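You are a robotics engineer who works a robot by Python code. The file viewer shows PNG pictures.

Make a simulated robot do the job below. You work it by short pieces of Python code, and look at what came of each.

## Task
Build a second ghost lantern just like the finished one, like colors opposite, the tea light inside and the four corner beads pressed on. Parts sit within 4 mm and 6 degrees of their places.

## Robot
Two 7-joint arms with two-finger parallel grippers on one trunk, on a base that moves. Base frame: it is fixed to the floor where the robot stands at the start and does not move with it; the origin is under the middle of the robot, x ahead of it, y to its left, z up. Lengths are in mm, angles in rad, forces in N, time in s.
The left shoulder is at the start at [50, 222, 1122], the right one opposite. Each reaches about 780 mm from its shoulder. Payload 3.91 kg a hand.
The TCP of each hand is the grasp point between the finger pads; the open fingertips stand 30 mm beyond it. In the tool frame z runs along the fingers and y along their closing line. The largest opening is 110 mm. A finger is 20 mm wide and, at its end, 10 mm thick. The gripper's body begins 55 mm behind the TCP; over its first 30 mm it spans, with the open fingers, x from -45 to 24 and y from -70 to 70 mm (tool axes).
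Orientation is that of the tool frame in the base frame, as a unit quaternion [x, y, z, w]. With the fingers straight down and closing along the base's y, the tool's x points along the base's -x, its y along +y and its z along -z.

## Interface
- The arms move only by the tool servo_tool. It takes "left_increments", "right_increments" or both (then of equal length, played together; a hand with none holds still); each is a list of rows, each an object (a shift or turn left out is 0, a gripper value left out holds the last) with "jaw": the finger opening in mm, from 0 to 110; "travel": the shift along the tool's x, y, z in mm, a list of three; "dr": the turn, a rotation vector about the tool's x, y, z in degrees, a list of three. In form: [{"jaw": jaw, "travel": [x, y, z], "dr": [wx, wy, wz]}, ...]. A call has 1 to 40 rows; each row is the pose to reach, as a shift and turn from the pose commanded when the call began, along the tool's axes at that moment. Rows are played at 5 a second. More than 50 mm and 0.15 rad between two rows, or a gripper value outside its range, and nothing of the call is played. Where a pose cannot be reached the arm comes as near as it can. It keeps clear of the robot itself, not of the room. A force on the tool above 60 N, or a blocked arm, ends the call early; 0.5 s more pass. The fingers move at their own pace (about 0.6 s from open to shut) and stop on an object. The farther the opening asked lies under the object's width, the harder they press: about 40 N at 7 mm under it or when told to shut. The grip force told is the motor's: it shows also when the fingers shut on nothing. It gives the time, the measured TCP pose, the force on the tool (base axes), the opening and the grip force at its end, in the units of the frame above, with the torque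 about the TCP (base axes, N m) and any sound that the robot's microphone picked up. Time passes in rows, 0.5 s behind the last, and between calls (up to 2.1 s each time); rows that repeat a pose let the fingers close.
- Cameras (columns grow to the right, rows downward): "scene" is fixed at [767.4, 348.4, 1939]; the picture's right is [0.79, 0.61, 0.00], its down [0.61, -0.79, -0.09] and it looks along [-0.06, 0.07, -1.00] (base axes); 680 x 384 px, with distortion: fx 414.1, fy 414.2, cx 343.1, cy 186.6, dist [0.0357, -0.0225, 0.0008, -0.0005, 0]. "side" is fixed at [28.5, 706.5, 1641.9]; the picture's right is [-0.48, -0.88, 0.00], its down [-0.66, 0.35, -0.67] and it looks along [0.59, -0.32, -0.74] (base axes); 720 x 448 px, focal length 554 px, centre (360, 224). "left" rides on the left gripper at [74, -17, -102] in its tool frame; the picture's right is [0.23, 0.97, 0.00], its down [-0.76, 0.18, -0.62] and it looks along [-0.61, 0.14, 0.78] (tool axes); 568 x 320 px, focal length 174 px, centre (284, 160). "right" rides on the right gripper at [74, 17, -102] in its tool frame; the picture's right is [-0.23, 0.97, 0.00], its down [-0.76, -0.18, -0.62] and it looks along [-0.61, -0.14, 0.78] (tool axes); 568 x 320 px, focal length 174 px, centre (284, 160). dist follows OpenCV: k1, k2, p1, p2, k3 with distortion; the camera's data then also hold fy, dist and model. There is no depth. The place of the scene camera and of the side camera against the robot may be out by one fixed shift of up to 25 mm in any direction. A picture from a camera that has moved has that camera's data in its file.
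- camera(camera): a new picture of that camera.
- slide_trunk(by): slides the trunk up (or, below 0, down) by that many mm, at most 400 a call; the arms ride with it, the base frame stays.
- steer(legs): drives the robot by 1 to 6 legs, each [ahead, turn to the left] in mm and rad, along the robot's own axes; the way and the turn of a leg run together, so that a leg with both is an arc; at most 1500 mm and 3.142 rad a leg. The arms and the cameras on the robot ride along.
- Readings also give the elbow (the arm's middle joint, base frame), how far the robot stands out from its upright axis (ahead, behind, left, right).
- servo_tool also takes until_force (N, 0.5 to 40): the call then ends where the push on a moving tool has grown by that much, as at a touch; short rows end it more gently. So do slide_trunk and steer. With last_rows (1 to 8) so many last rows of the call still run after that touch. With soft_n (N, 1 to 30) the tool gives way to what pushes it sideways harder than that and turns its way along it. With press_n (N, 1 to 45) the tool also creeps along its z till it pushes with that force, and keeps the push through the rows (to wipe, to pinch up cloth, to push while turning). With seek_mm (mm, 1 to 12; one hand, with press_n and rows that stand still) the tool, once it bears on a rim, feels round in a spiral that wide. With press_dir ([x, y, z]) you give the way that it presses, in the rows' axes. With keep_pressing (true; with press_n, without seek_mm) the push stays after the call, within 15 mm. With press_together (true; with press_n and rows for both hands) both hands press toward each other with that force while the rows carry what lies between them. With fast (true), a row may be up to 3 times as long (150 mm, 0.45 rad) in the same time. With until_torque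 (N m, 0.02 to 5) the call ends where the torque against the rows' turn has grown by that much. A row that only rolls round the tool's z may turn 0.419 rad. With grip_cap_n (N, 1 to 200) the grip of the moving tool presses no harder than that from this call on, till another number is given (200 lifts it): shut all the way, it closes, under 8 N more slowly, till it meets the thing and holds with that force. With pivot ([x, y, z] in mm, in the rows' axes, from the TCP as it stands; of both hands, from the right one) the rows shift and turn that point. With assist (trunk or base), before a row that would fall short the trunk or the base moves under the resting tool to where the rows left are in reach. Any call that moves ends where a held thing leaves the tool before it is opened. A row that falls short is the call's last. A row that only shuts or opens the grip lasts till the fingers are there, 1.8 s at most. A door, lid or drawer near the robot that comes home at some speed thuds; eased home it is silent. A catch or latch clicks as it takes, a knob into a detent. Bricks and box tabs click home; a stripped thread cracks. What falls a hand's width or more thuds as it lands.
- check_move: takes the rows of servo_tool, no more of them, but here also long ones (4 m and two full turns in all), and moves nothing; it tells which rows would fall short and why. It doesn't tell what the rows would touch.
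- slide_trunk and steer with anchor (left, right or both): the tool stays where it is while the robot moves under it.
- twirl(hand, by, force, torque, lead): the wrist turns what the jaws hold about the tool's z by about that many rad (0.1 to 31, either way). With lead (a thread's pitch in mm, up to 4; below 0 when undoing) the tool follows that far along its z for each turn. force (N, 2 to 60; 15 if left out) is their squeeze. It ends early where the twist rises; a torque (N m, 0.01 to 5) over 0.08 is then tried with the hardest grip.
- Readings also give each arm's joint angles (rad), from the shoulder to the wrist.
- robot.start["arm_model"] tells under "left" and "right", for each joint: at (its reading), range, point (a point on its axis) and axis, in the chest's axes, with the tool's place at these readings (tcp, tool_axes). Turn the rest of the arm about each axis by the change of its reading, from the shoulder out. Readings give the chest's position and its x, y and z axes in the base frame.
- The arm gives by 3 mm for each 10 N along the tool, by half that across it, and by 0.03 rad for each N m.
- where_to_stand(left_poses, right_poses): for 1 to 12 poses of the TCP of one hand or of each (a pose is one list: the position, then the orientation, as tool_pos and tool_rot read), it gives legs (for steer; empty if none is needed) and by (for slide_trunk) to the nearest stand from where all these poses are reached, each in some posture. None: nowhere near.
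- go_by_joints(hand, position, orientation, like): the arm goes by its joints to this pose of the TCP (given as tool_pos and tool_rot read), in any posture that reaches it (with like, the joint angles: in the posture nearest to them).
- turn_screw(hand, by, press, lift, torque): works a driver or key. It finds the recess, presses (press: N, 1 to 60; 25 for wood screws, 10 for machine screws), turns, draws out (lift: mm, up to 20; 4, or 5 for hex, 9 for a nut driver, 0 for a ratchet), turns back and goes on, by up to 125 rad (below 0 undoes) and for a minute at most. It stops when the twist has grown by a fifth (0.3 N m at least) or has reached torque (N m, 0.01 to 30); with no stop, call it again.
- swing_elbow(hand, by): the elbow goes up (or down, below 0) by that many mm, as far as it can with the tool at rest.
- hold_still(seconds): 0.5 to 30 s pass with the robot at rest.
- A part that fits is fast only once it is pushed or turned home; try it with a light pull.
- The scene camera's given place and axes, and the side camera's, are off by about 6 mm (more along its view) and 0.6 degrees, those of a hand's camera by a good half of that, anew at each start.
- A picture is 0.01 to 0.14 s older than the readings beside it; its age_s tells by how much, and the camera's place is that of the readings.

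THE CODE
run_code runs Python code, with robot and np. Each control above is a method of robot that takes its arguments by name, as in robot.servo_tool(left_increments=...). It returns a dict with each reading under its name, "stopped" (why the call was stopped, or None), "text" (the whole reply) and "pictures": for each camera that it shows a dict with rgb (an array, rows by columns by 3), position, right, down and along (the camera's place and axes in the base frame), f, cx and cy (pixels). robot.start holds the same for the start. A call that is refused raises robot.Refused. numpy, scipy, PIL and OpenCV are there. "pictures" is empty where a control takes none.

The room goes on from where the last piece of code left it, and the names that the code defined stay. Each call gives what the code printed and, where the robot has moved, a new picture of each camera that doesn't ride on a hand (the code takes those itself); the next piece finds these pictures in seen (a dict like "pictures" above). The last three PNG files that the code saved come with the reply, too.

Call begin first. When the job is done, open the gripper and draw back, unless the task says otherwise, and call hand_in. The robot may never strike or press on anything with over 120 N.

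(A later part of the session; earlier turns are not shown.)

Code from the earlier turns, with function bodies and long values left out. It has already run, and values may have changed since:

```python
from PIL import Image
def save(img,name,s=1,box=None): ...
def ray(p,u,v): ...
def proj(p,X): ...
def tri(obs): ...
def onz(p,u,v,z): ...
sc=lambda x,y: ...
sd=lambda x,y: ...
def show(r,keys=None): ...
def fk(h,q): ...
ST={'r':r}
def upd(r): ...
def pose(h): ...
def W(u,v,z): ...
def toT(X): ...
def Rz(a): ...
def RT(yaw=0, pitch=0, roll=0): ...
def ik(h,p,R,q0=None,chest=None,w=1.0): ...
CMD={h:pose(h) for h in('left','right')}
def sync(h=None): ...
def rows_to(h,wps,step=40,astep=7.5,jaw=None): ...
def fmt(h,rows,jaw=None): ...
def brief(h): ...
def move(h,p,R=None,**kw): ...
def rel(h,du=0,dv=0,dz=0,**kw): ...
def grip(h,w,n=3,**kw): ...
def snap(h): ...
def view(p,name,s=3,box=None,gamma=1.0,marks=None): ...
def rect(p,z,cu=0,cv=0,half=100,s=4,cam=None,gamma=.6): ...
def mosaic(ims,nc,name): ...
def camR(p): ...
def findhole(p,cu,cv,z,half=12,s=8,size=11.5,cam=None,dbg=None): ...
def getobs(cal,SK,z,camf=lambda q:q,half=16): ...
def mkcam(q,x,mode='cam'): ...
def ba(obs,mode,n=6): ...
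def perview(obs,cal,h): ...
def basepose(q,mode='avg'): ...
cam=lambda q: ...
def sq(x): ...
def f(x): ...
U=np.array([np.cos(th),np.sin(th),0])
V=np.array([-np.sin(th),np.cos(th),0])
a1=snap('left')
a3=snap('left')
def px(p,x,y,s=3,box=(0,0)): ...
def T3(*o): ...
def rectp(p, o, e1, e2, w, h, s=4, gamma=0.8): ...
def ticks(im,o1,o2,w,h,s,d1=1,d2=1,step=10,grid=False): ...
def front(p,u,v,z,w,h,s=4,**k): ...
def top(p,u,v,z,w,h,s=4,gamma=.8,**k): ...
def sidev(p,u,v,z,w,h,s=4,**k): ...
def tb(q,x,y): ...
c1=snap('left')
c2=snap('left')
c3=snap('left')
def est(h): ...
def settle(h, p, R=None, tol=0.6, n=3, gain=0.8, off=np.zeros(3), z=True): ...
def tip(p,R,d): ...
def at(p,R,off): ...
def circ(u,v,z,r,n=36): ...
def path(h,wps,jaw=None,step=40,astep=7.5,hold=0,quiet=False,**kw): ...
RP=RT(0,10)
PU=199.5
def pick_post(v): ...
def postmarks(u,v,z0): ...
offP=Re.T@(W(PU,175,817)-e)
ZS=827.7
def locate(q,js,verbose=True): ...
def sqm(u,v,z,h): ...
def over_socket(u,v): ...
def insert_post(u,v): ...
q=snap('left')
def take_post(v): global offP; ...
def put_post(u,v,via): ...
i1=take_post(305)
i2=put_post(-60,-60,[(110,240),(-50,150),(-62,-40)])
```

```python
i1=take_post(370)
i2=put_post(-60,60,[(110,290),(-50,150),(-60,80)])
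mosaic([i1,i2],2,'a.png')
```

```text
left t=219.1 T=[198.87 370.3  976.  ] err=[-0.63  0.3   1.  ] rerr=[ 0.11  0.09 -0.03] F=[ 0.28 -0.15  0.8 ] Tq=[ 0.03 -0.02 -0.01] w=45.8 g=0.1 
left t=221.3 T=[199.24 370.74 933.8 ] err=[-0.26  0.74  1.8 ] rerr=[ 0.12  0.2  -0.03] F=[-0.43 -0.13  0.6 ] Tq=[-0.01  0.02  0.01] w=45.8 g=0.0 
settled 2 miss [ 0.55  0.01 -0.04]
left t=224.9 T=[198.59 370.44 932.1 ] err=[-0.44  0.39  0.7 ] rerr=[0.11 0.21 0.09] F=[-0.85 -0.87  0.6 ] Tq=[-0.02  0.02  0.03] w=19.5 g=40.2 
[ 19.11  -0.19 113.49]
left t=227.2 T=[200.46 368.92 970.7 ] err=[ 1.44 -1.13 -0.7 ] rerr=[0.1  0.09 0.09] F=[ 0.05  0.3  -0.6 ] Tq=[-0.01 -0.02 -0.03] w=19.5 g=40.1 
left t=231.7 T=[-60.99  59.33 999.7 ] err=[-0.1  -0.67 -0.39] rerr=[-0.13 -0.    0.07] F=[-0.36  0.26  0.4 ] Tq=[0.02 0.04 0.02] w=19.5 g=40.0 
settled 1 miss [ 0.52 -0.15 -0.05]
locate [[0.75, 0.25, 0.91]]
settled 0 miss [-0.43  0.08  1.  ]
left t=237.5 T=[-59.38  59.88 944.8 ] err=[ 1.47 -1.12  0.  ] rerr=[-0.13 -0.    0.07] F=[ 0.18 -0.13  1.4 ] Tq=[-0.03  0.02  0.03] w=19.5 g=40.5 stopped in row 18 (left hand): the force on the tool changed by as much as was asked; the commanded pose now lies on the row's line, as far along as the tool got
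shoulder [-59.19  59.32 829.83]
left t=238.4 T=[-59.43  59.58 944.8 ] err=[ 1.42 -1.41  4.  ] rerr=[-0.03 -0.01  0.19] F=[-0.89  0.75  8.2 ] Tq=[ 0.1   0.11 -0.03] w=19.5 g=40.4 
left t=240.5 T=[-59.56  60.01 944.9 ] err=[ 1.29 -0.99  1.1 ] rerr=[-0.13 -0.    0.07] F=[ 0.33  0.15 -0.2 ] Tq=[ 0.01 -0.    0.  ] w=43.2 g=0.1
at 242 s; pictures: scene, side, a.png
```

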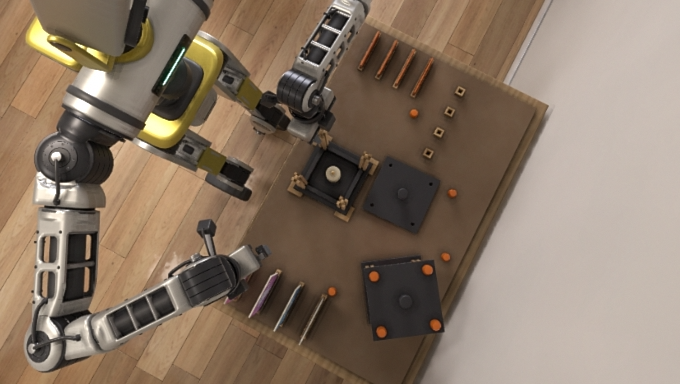

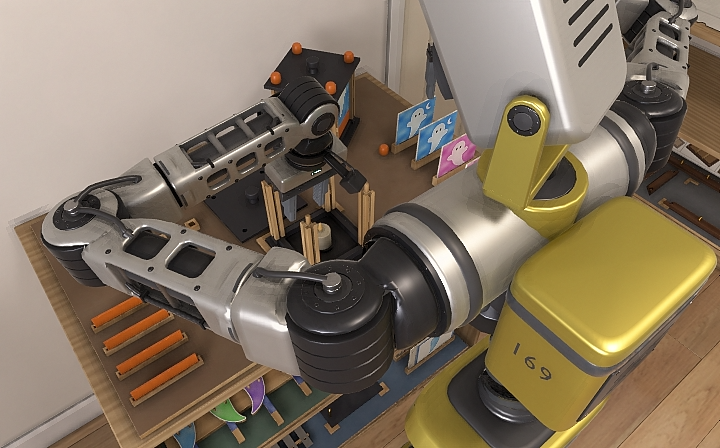

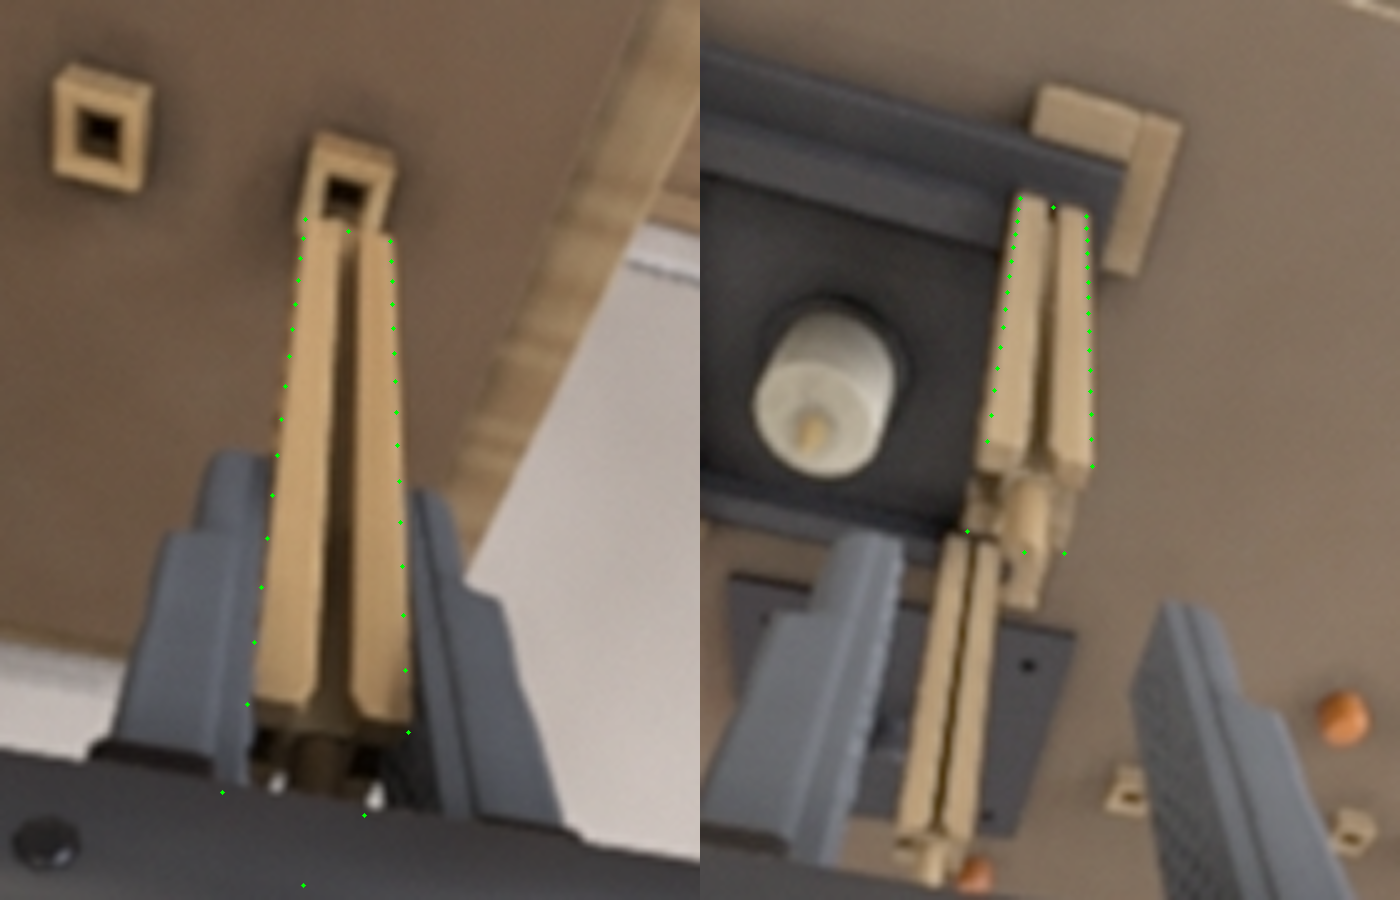

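```python
path('left',[(W(-50,80,1080),RP),(W(60,130,1060),RT(-45))],jaw=14,hold=2)
Rv=RT(45,50)
print(robot.check_move(right_increments=fmt('right',rows_to('right',[(W(-60,-150,1180),RT(20,20)),(W(-40,-20,1190),Rv)])))['text'][-400:])
path('right',[(W(-60,-150,1180),RT(20,20)),(W(-40,-20,1190),Rv)],hold=3)
qh=snap('right');view(qh,'a.png',3)
pl,Rl=pose('left');ex=np.array([Rl[:,0]@U,Rl[:,0]@V,0])
im=rectp(qh,toT(pl)+[0,0,80],ex,(0,0,1),240,240,4)
Image.fromarray(ticks(im,0,80,240,240,4)).save('b.png')
```

```text
left t=244.3 T=[  60.99  129.12 1059.1 ] err=[ 0.99 -0.88 -0.9 ] rerr=[-0.05 -0.1  -0.11] F=[0.31 0.05 1.5 ] Tq=[0. 0. 0.] w=13.6 g=0.0 
every row is in reach
right t=247.8 T=[ -39.56  -20.92 1191.8 ] err=[ 0.44 -0.92  1.8 ] rerr=[ 0.49 -0.02  0.11] F=[-0.82  0.54  0.5 ] Tq=[-0.    0.03 -0.03] w=110.1 g=0.1
at 248 s; pictures: scene, side, a.png, b.png
```

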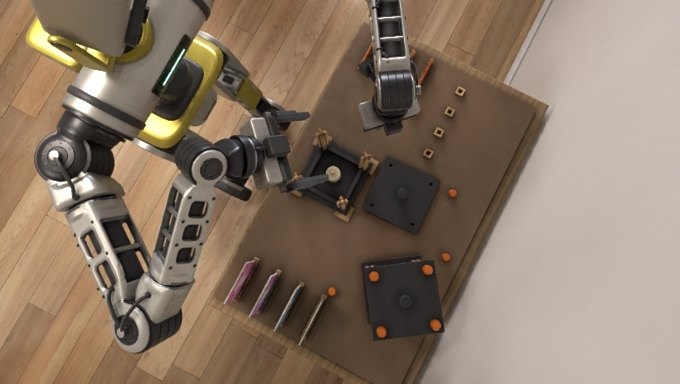

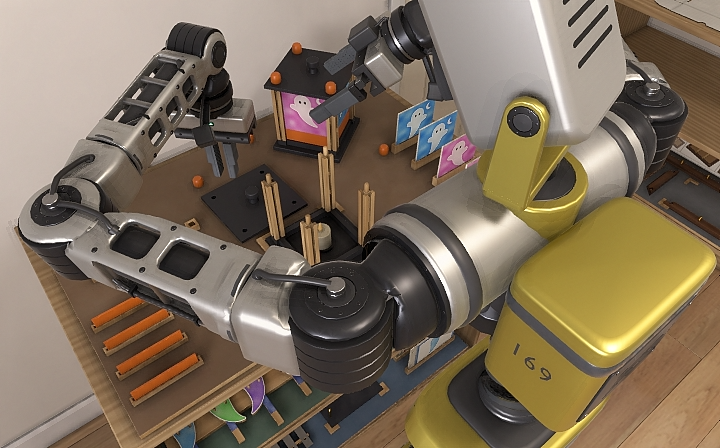

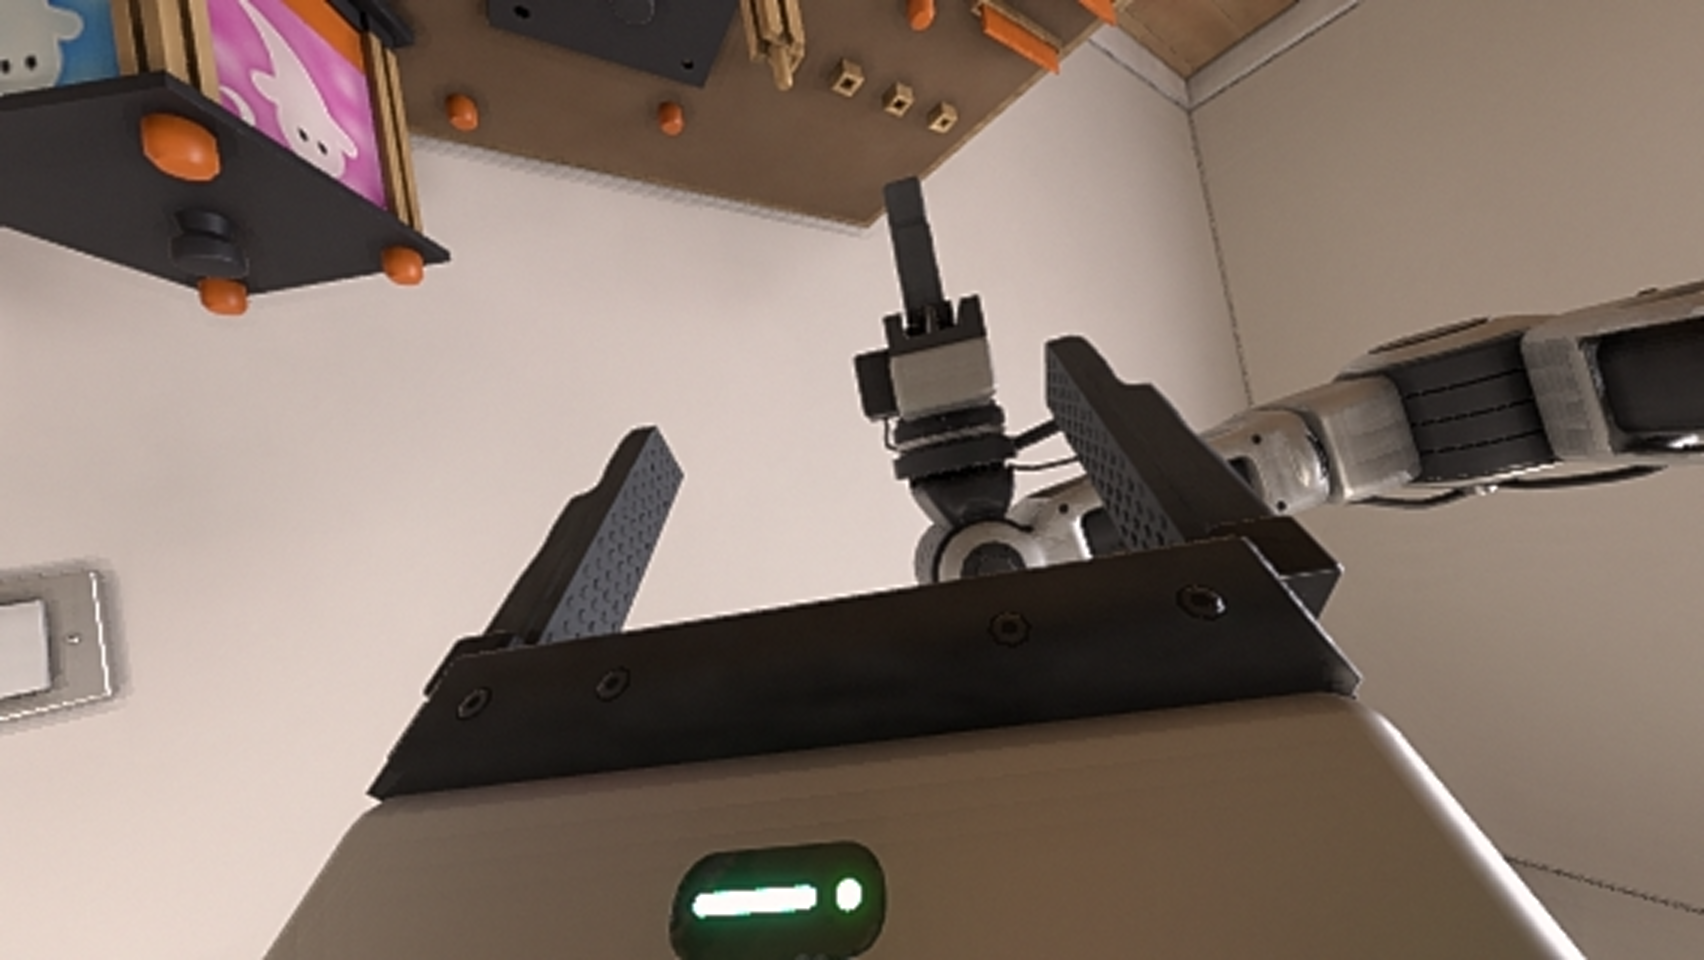

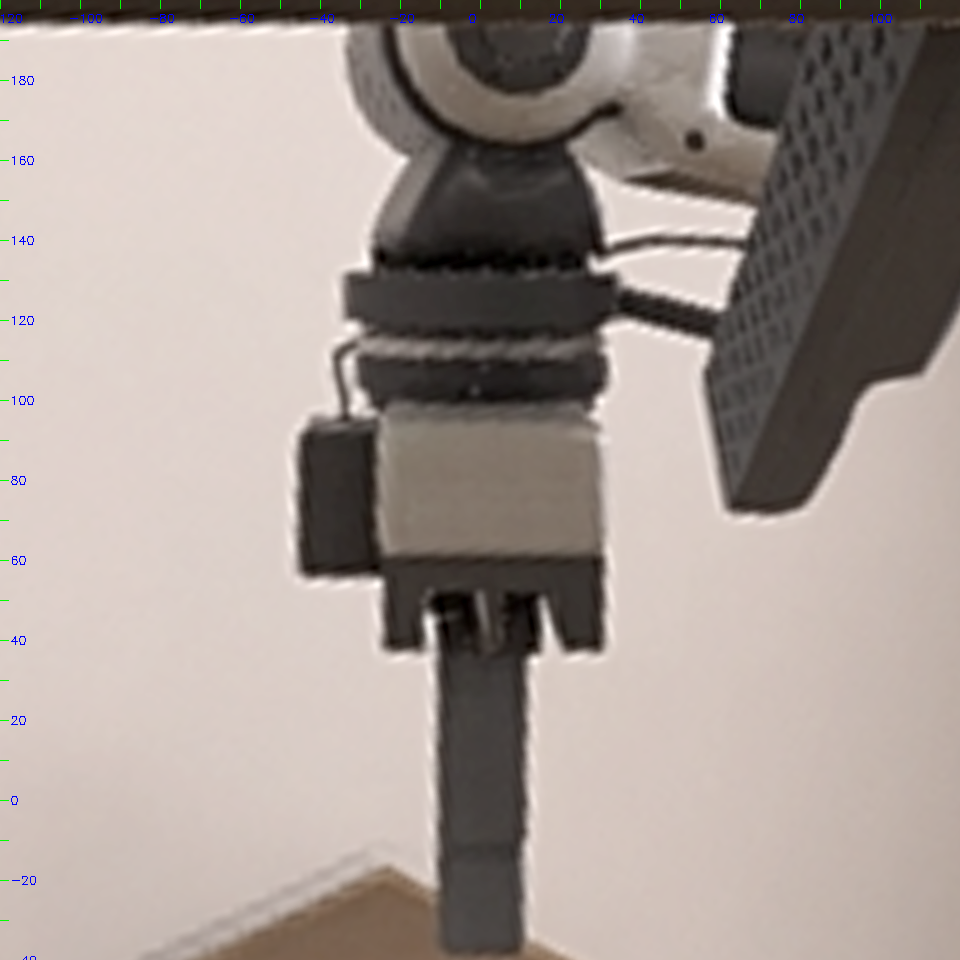

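```python
move('left',W(105,75,1070),RT(-45),hold=3)
qh=snap('right')
pl,Rl=pose('left');ex=np.array([Rl[:,0]@U,Rl[:,0]@V,0]);ey=np.array([Rl[:,1]@U,Rl[:,1]@V,0])
i1=ticks(rectp(qh,toT(pl)+[0,0,80]-17*ey+20*ex,ex,(0,0,1),180,240,4),20,80,180,240,4)
move('left',W(105,105,1070),RT(45),hold=3,step=30)
qh2=snap('right')
pl,Rl=pose('left');ex=np.array([Rl[:,0]@U,Rl[:,0]@V,0]);ey=np.array([Rl[:,1]@U,Rl[:,1]@V,0])
i2=ticks(rectp(qh2,toT(pl)+[0,0,80]+74*ex,ey,(0,0,1),180,240,4),0,80,180,240,4)
mosaic([i1,i2],2,'a.png')
```

```text
left t=249.1 T=[ 107.5    74.32 1068.1 ] err=[ 2.5  -0.68 -1.9 ] rerr=[ 0.   -0.    0.25] F=[-0.15  0.33 -0.6 ] Tq=[-0.03  0.    0.02] w=13.6 g=0.1 
left t=252.2 T=[ 104.96  105.65 1068.8 ] err=[-0.04  0.65 -1.2 ] rerr=[-0.07 -0.14  0.15] F=[0.03 0.2  0.  ] Tq=[-0.01  0.02  0.  ] w=13.6 g=0.1
at 252 s; pictures: scene, side, a.png
```

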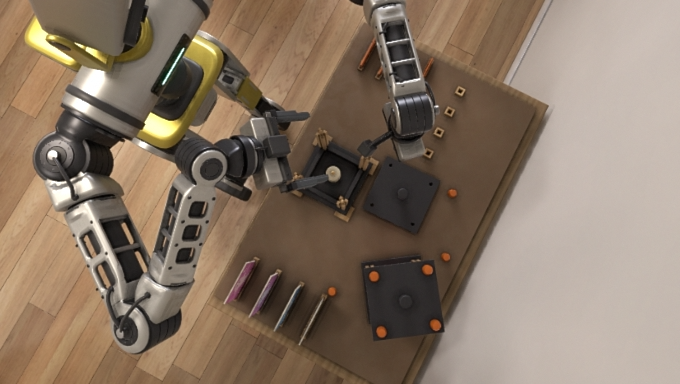

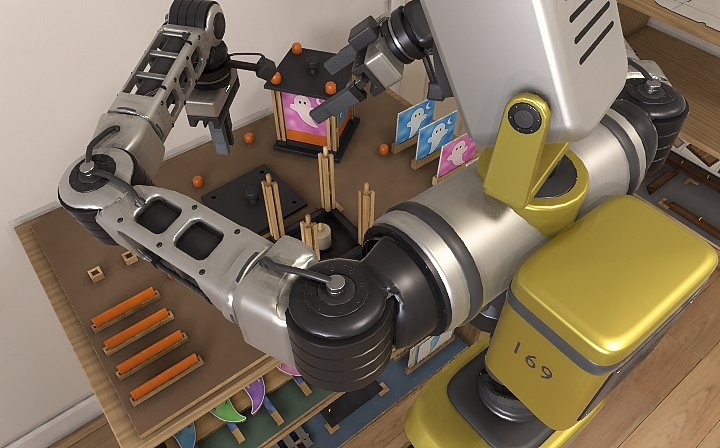

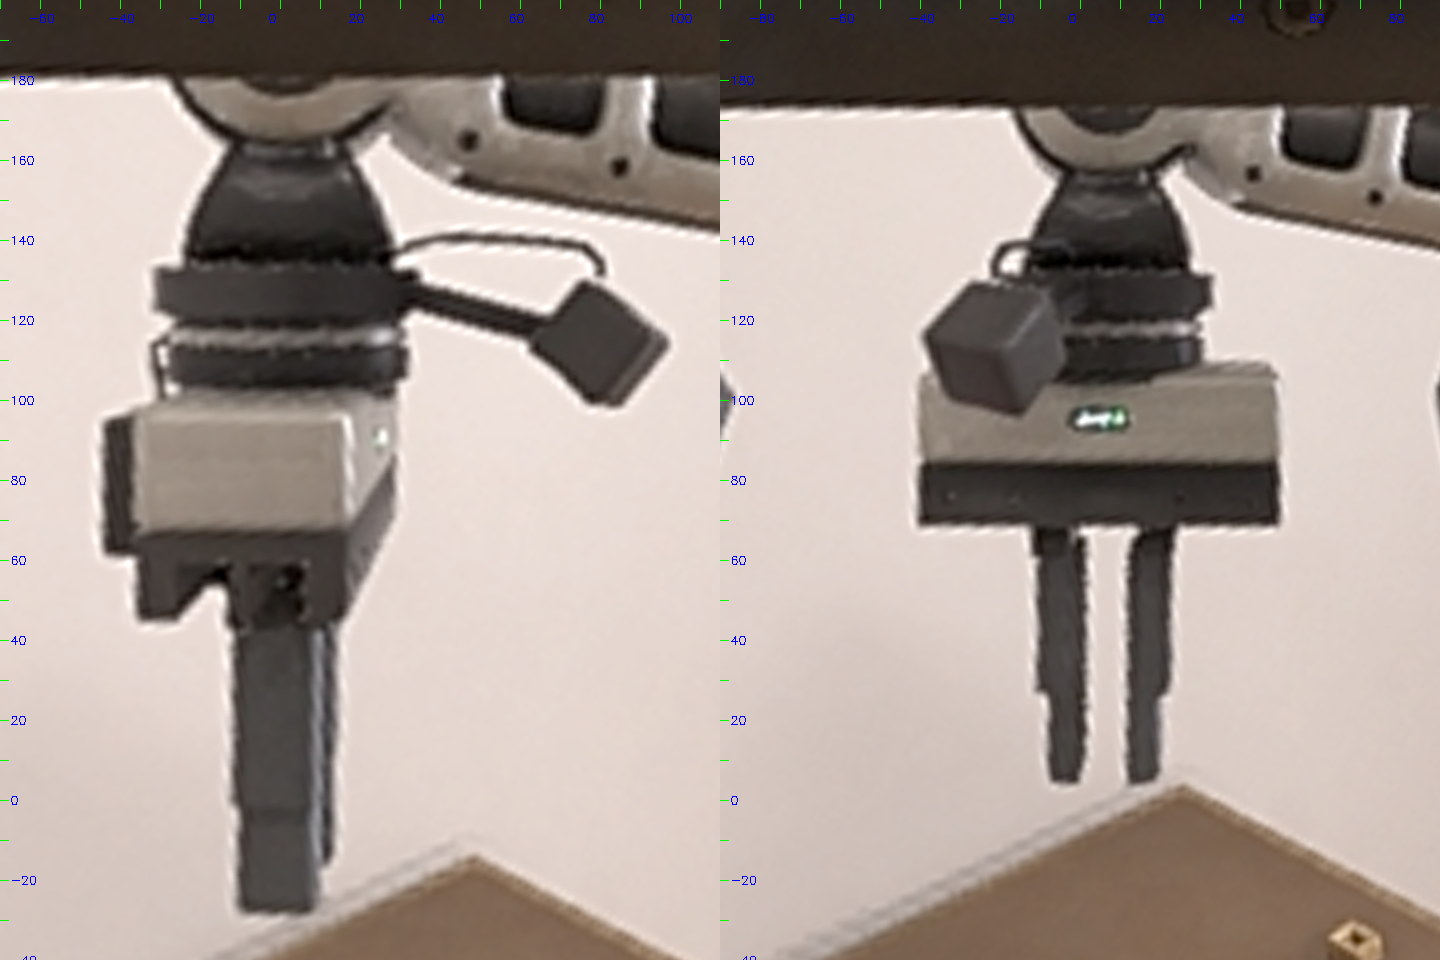

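```python
move('left',W(40,300,1060),RT(-90),hold=0)
path('right',[(W(0,-150,1150),RT(0,35)),(W(110,-200,1010),RT(0,35))],hold=3)
d1=snap('right')
path('right',[(W(110,-200,1080),RT(0,25)),(W(170,-60,1060),RT(-45,25))],hold=3)
d2=snap('right')
view(d1,'a.png',3);view(d2,'b.png',3);
```

```text
left t=256.2 T=[  39.93  300.12 1060.7 ] err=[-0.07  0.12  0.7 ] rerr=[-0.17 -0.15 -0.12] F=[-0.07  0.82  0.3 ] Tq=[ 0.01 -0.02  0.01] w=13.6 g=0.0 
right t=259.3 T=[ 111.97 -199.76 1009.2 ] err=[ 1.97  0.24 -0.8 ] rerr=[ 0.1   0.19 -0.08] F=[0.41 0.03 0.4 ] Tq=[-0.04  0.01  0.01] w=110.1 g=0.0 
right t=261.7 T=[ 170.48  -60.02 1059.6 ] err=[ 0.48 -0.02 -0.4 ] rerr=[ 0.1  -0.31  0.13] F=[0.03 0.2  0.5 ] Tq=[-0.05 -0.   -0.02] w=110.1 g=0.1
at 262 s; pictures: scene, side, a.png, b.png
```

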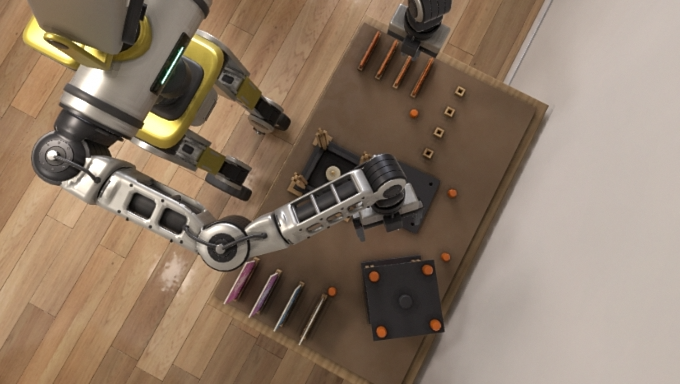

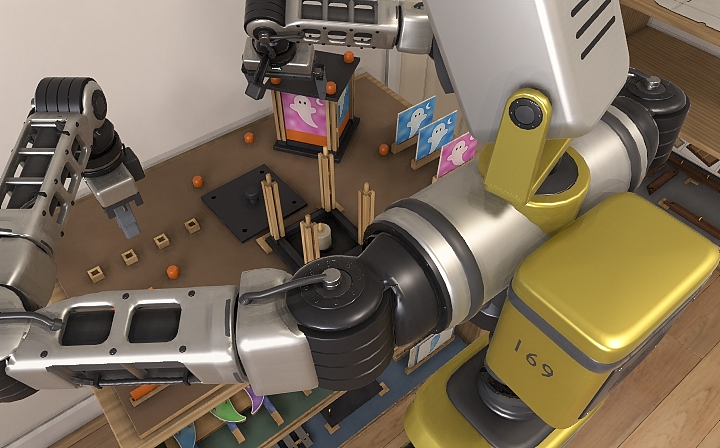

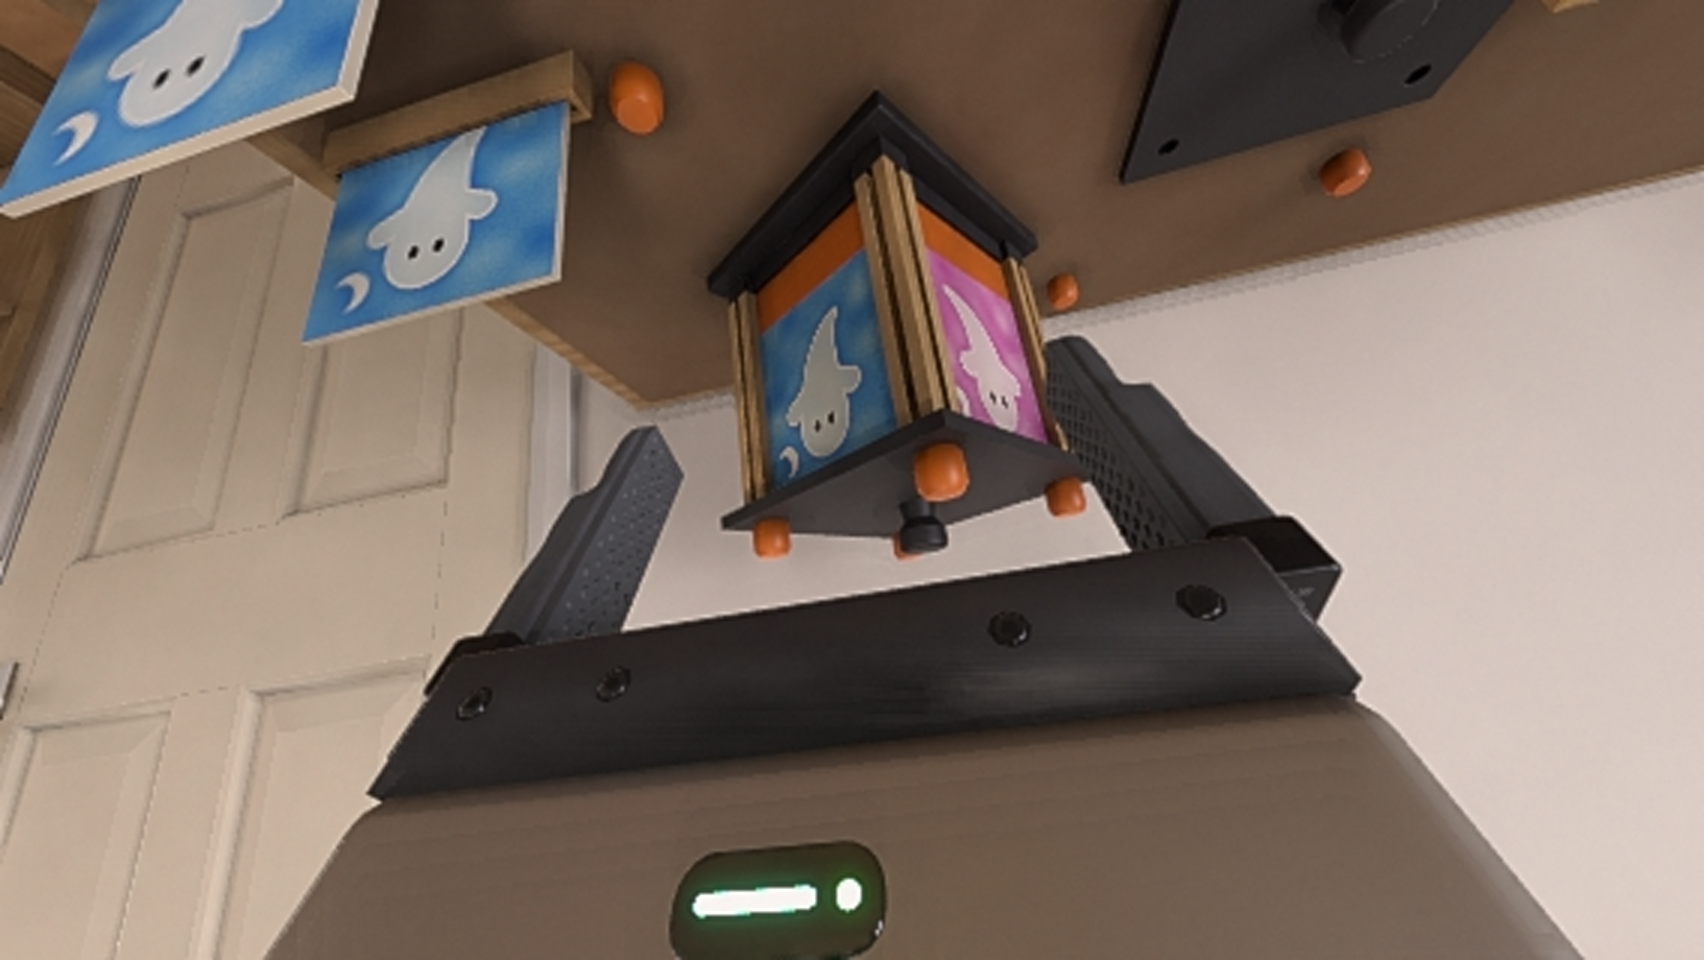

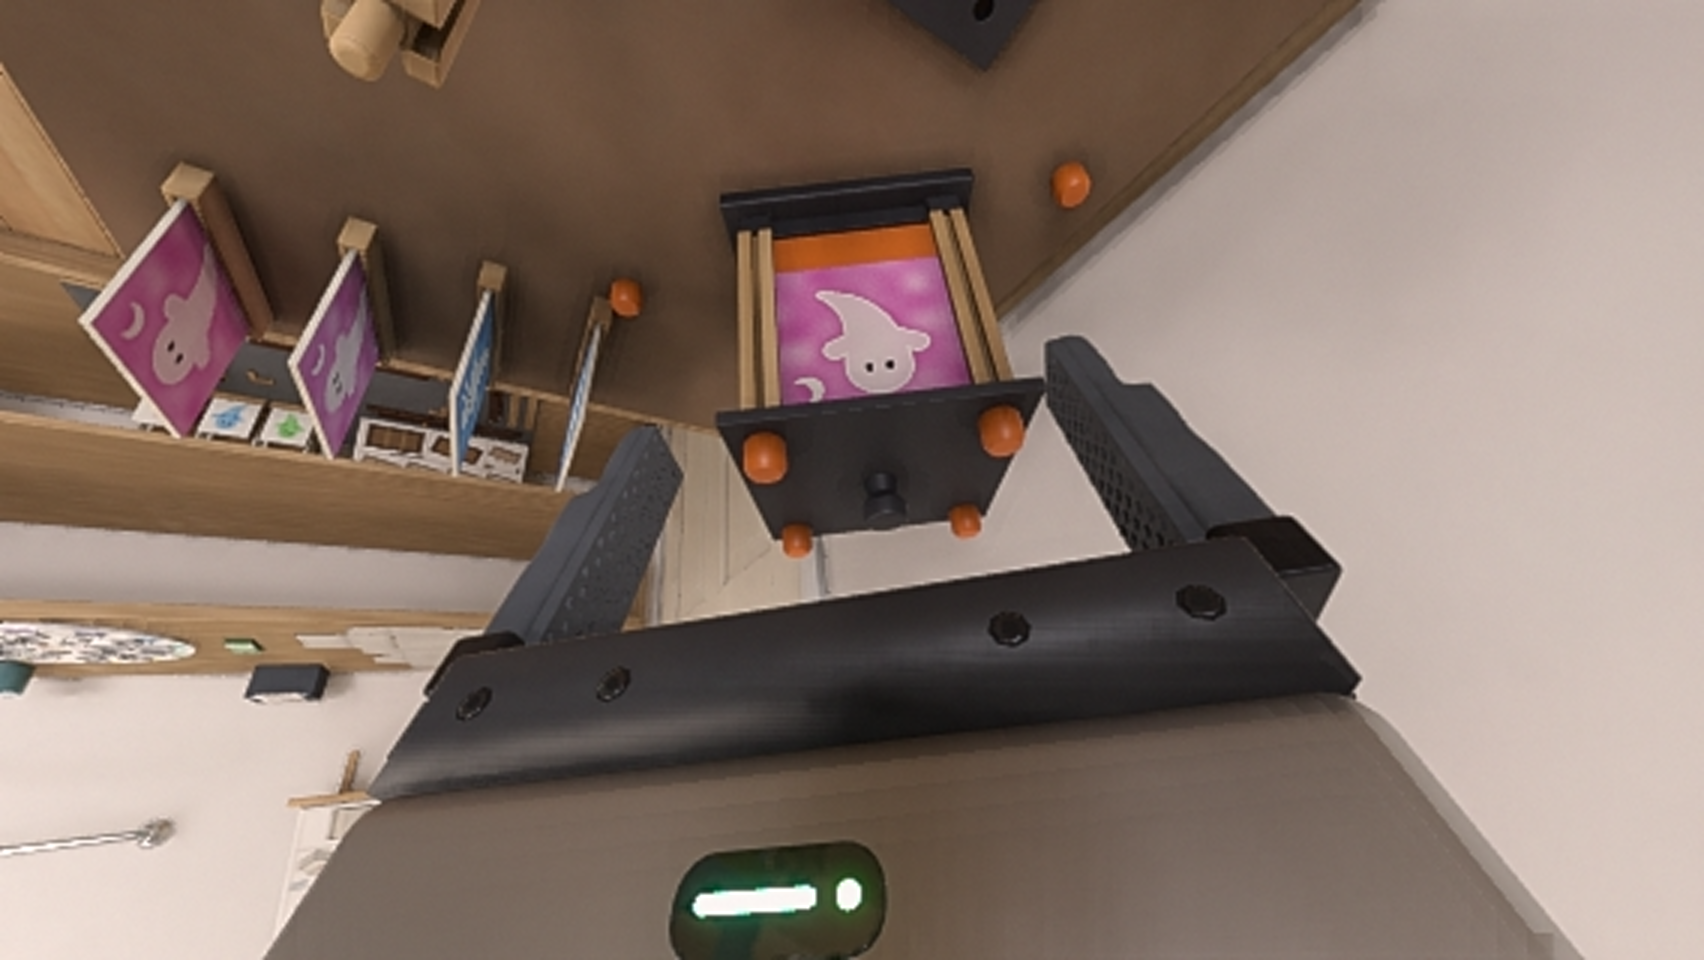

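```python
A=T3(px(d1,941,472),px(d2,765,457));Bq=T3(px(d1,1065,497),px(d2,1001,431));print(A,Bq,T3(px(d1,771,537),px(d2,797,540)),T3(px(d1,923,535),px(d2,884,508)))
print('bead4',T3(px(d1,636,97),px(d2,626,298)),'bead3',T3(px(d1,1062,291),px(d2,1071,184)))
A=A[0];Bq=Bq[0];e1=(A-Bq);e1[2]=0;print(np.linalg.norm(e1));e1/=np.linalg.norm(e1);mid=(A+Bq)/2;mid[2]=910
i1=ticks(rectp(d2,mid,e1,(0,0,1),180,230,4),0,910,180,230,4)
i2=ticks(rectp(d1,mid,e1,(0,0,1),180,230,4),0,910,180,230,4)
mosaic([i1,i2],2,'a.png')
mosaic([top(q,10,357,z,150,220,3.5) for z in (831,) for q in (c1,c2,c3)],3,'b.png')
mosaic([front(q,89,357,820,140,50,8) for q in (a1,a3,c2)],1,'c.png')
```

```text
(array([ 202.59, -174.96,  985.38]), array([0.3, 0.3])) (array([ 300.23, -106.56,  985.34]), array([0.1, 0.1])) (array([ 271.88, -274.17,  984.58]), array([0., 0.])) (array([ 285.4 , -189.45,  995.1 ]), array([0.8, 0.8]))
bead4 (array([ 143.17, -273.27,  811.92]), array([0.4, 0.4])) bead3 (array([366.89, -53.13, 811.42]), array([0.3, 0.3]))
119.21064082943023
at 262 s; pictures: a.png, b.png, c.png
```

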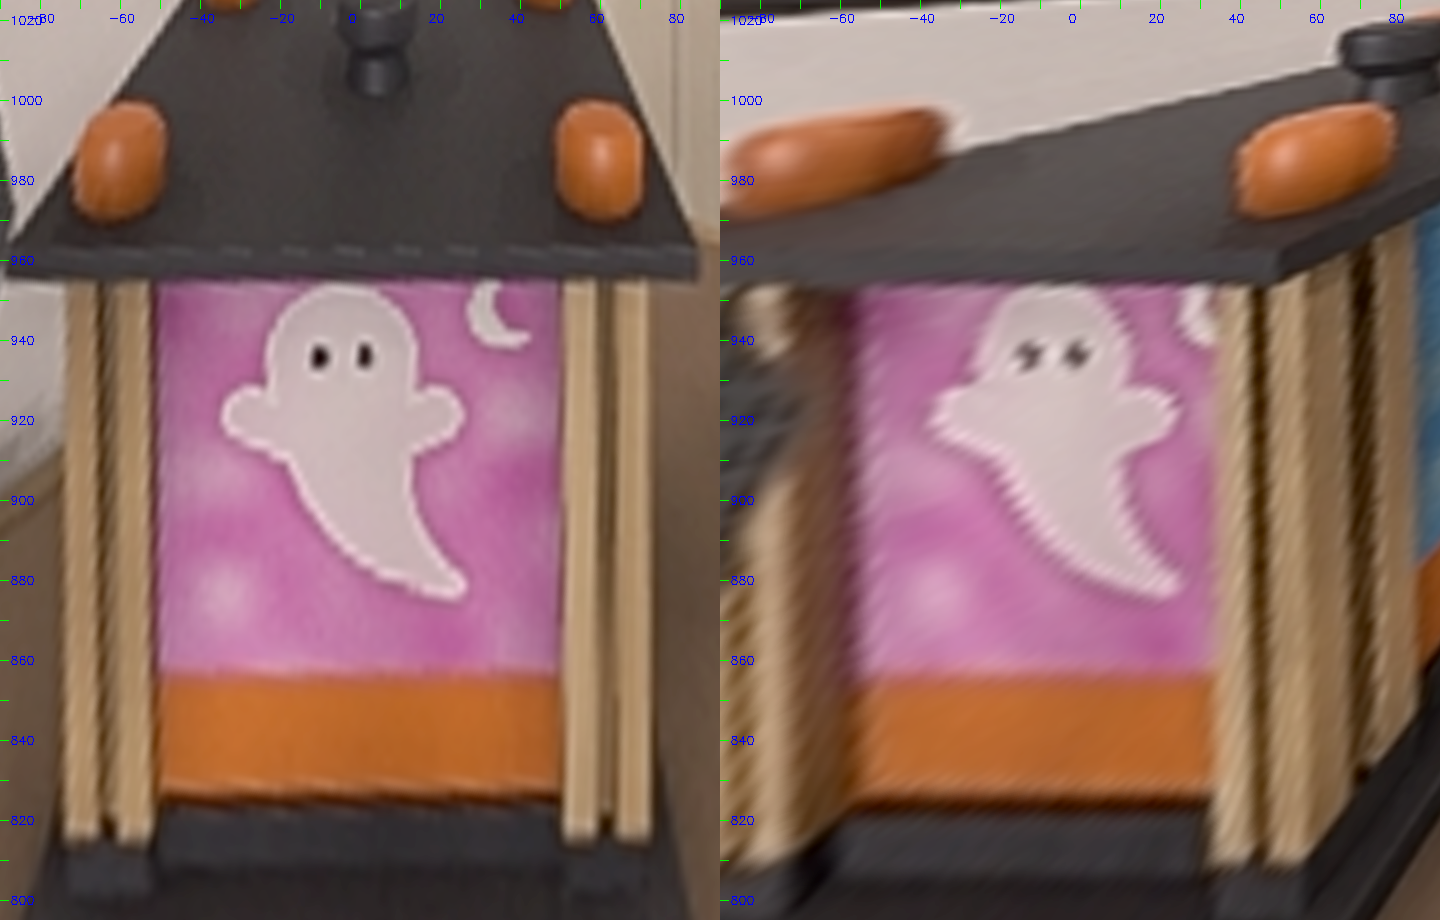

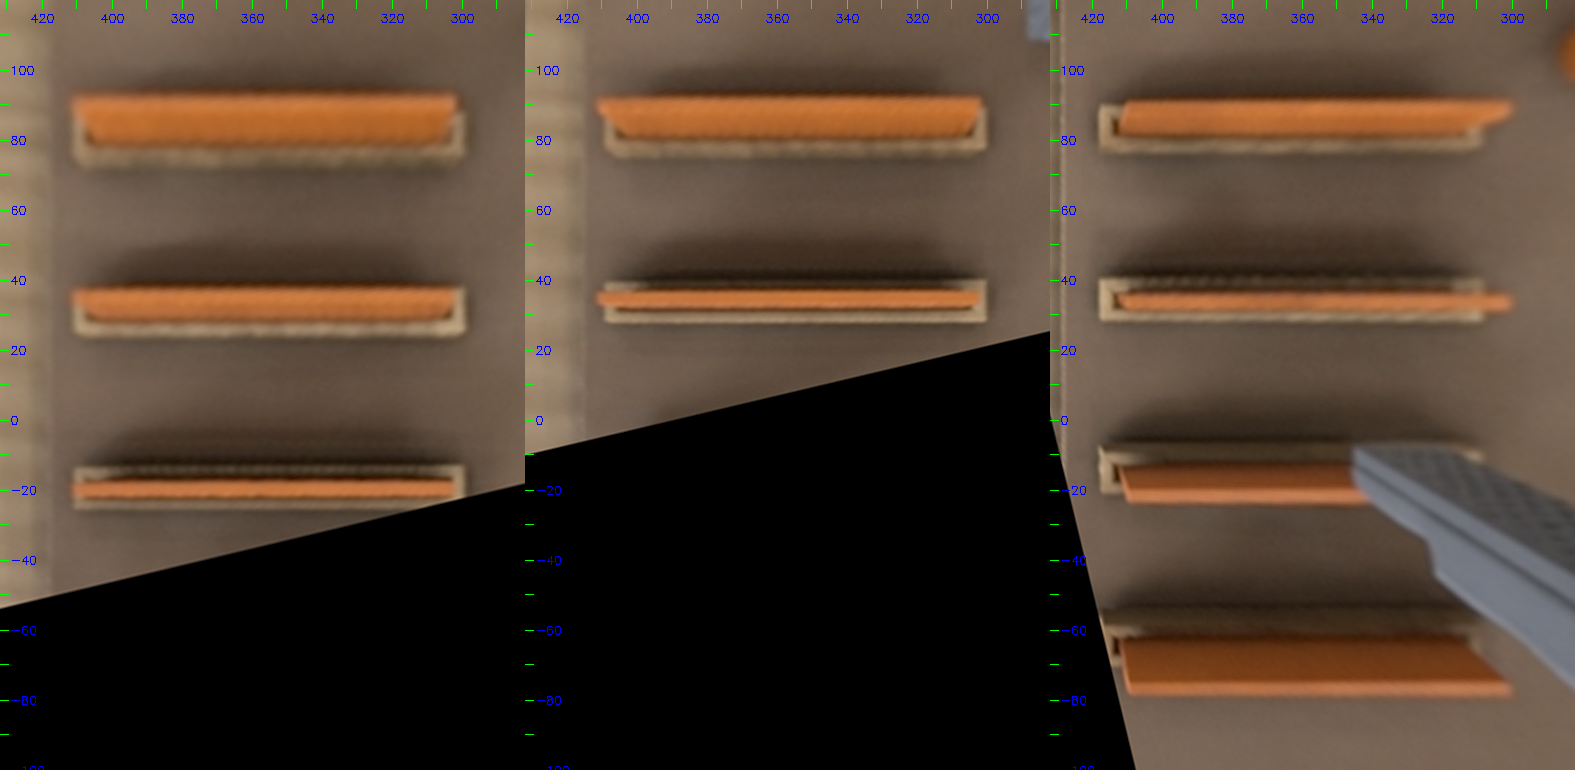

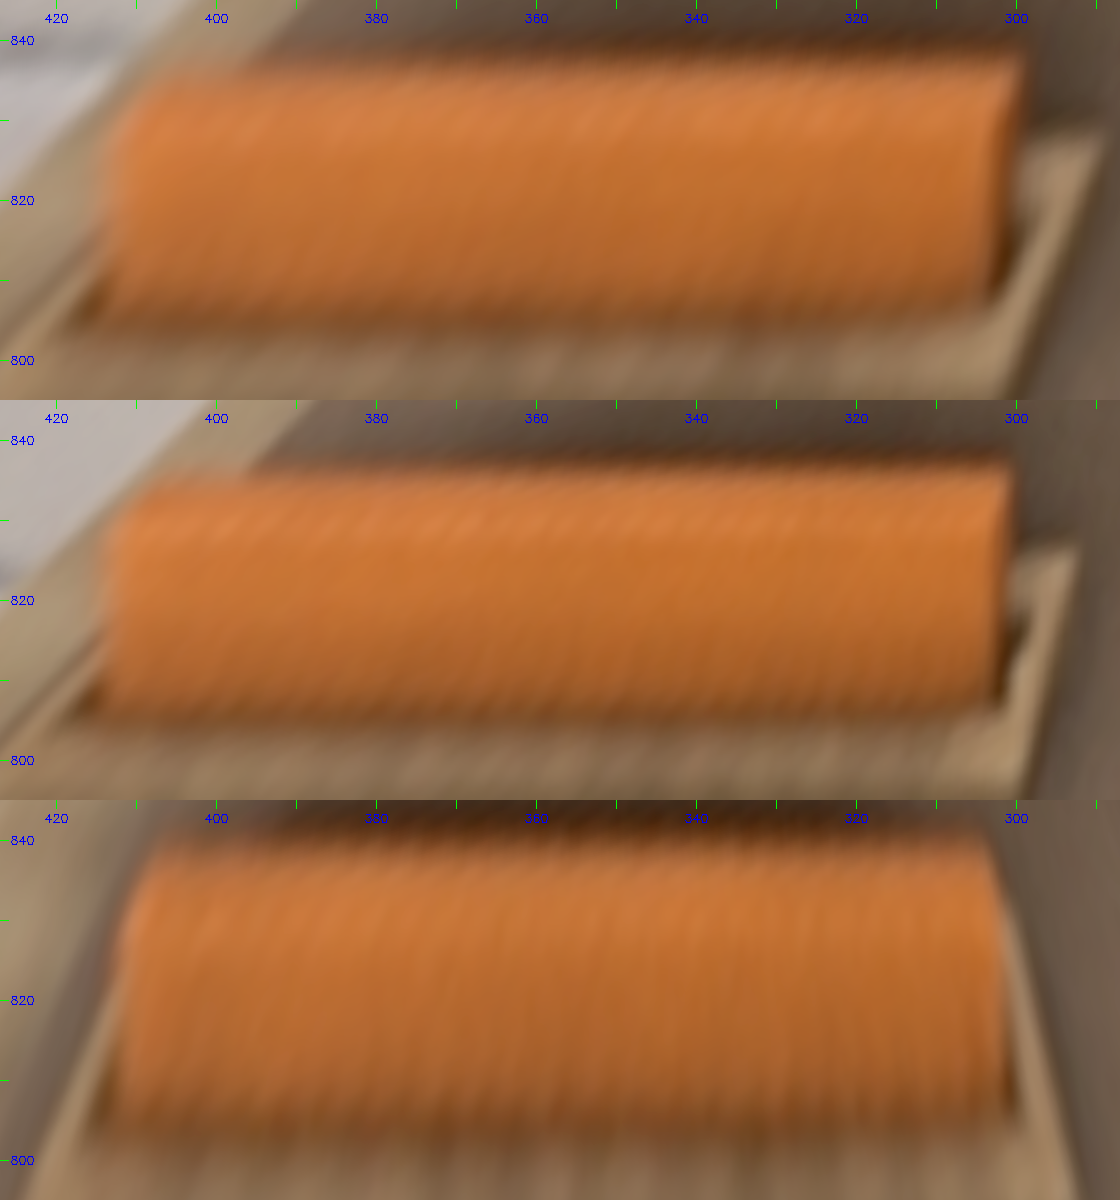

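```python
path('right',[(W(100,-200,1100),RT(-45,10)),(W(20,-330,1080),RT(-90))],hold=0)
RS=RT(-90);SV=355.5;SU=[90,35,-20,-75];SOFF=10
def over_strip(u):
    path('left',[(W(u,SV+SOFF,CMD['left'][0][2]),RS),(W(u,SV+SOFF,885),RS)],jaw=26,step=35,hold=3)
    q=settle('left',W(u,SV+SOFF,885))
    return q
def boxm(u0,u1,v0,v1,z): return np.array([W(u,v,z) for u in(u0,u1) for v in np.linspace(v0,v1,12)])
q=over_strip(90)
view(q,'a.png',6,(180,0,400,190),marks=proj(cam(q),boxm(88,92,SV-55,SV+55,830)))
mosaic([top(q,90,SV,830,140,40,10)],1,'b.png')
```

```text
right t=264.5 T=[  21.16 -330.02 1079.4 ] err=[ 1.16 -0.02 -0.6 ] rerr=[ 0.5   0.12 -0.35] F=[0.33 0.15 0.2 ] Tq=[-0.02  0.04  0.  ] w=110.1 g=0.0 
left t=266.7 T=[ 89.78 366.39 884.5 ] err=[-0.22  0.89 -0.5 ] rerr=[-0.17 -0.15  0.13] F=[ 0.23  0.16 -0.3 ] Tq=[ 0.03  0.01 -0.01] w=25.5 g=0.0 
settled 2 miss [-0.4   0.24  0.61]
at 268 s; pictures: scene, side, a.png, b.png
```

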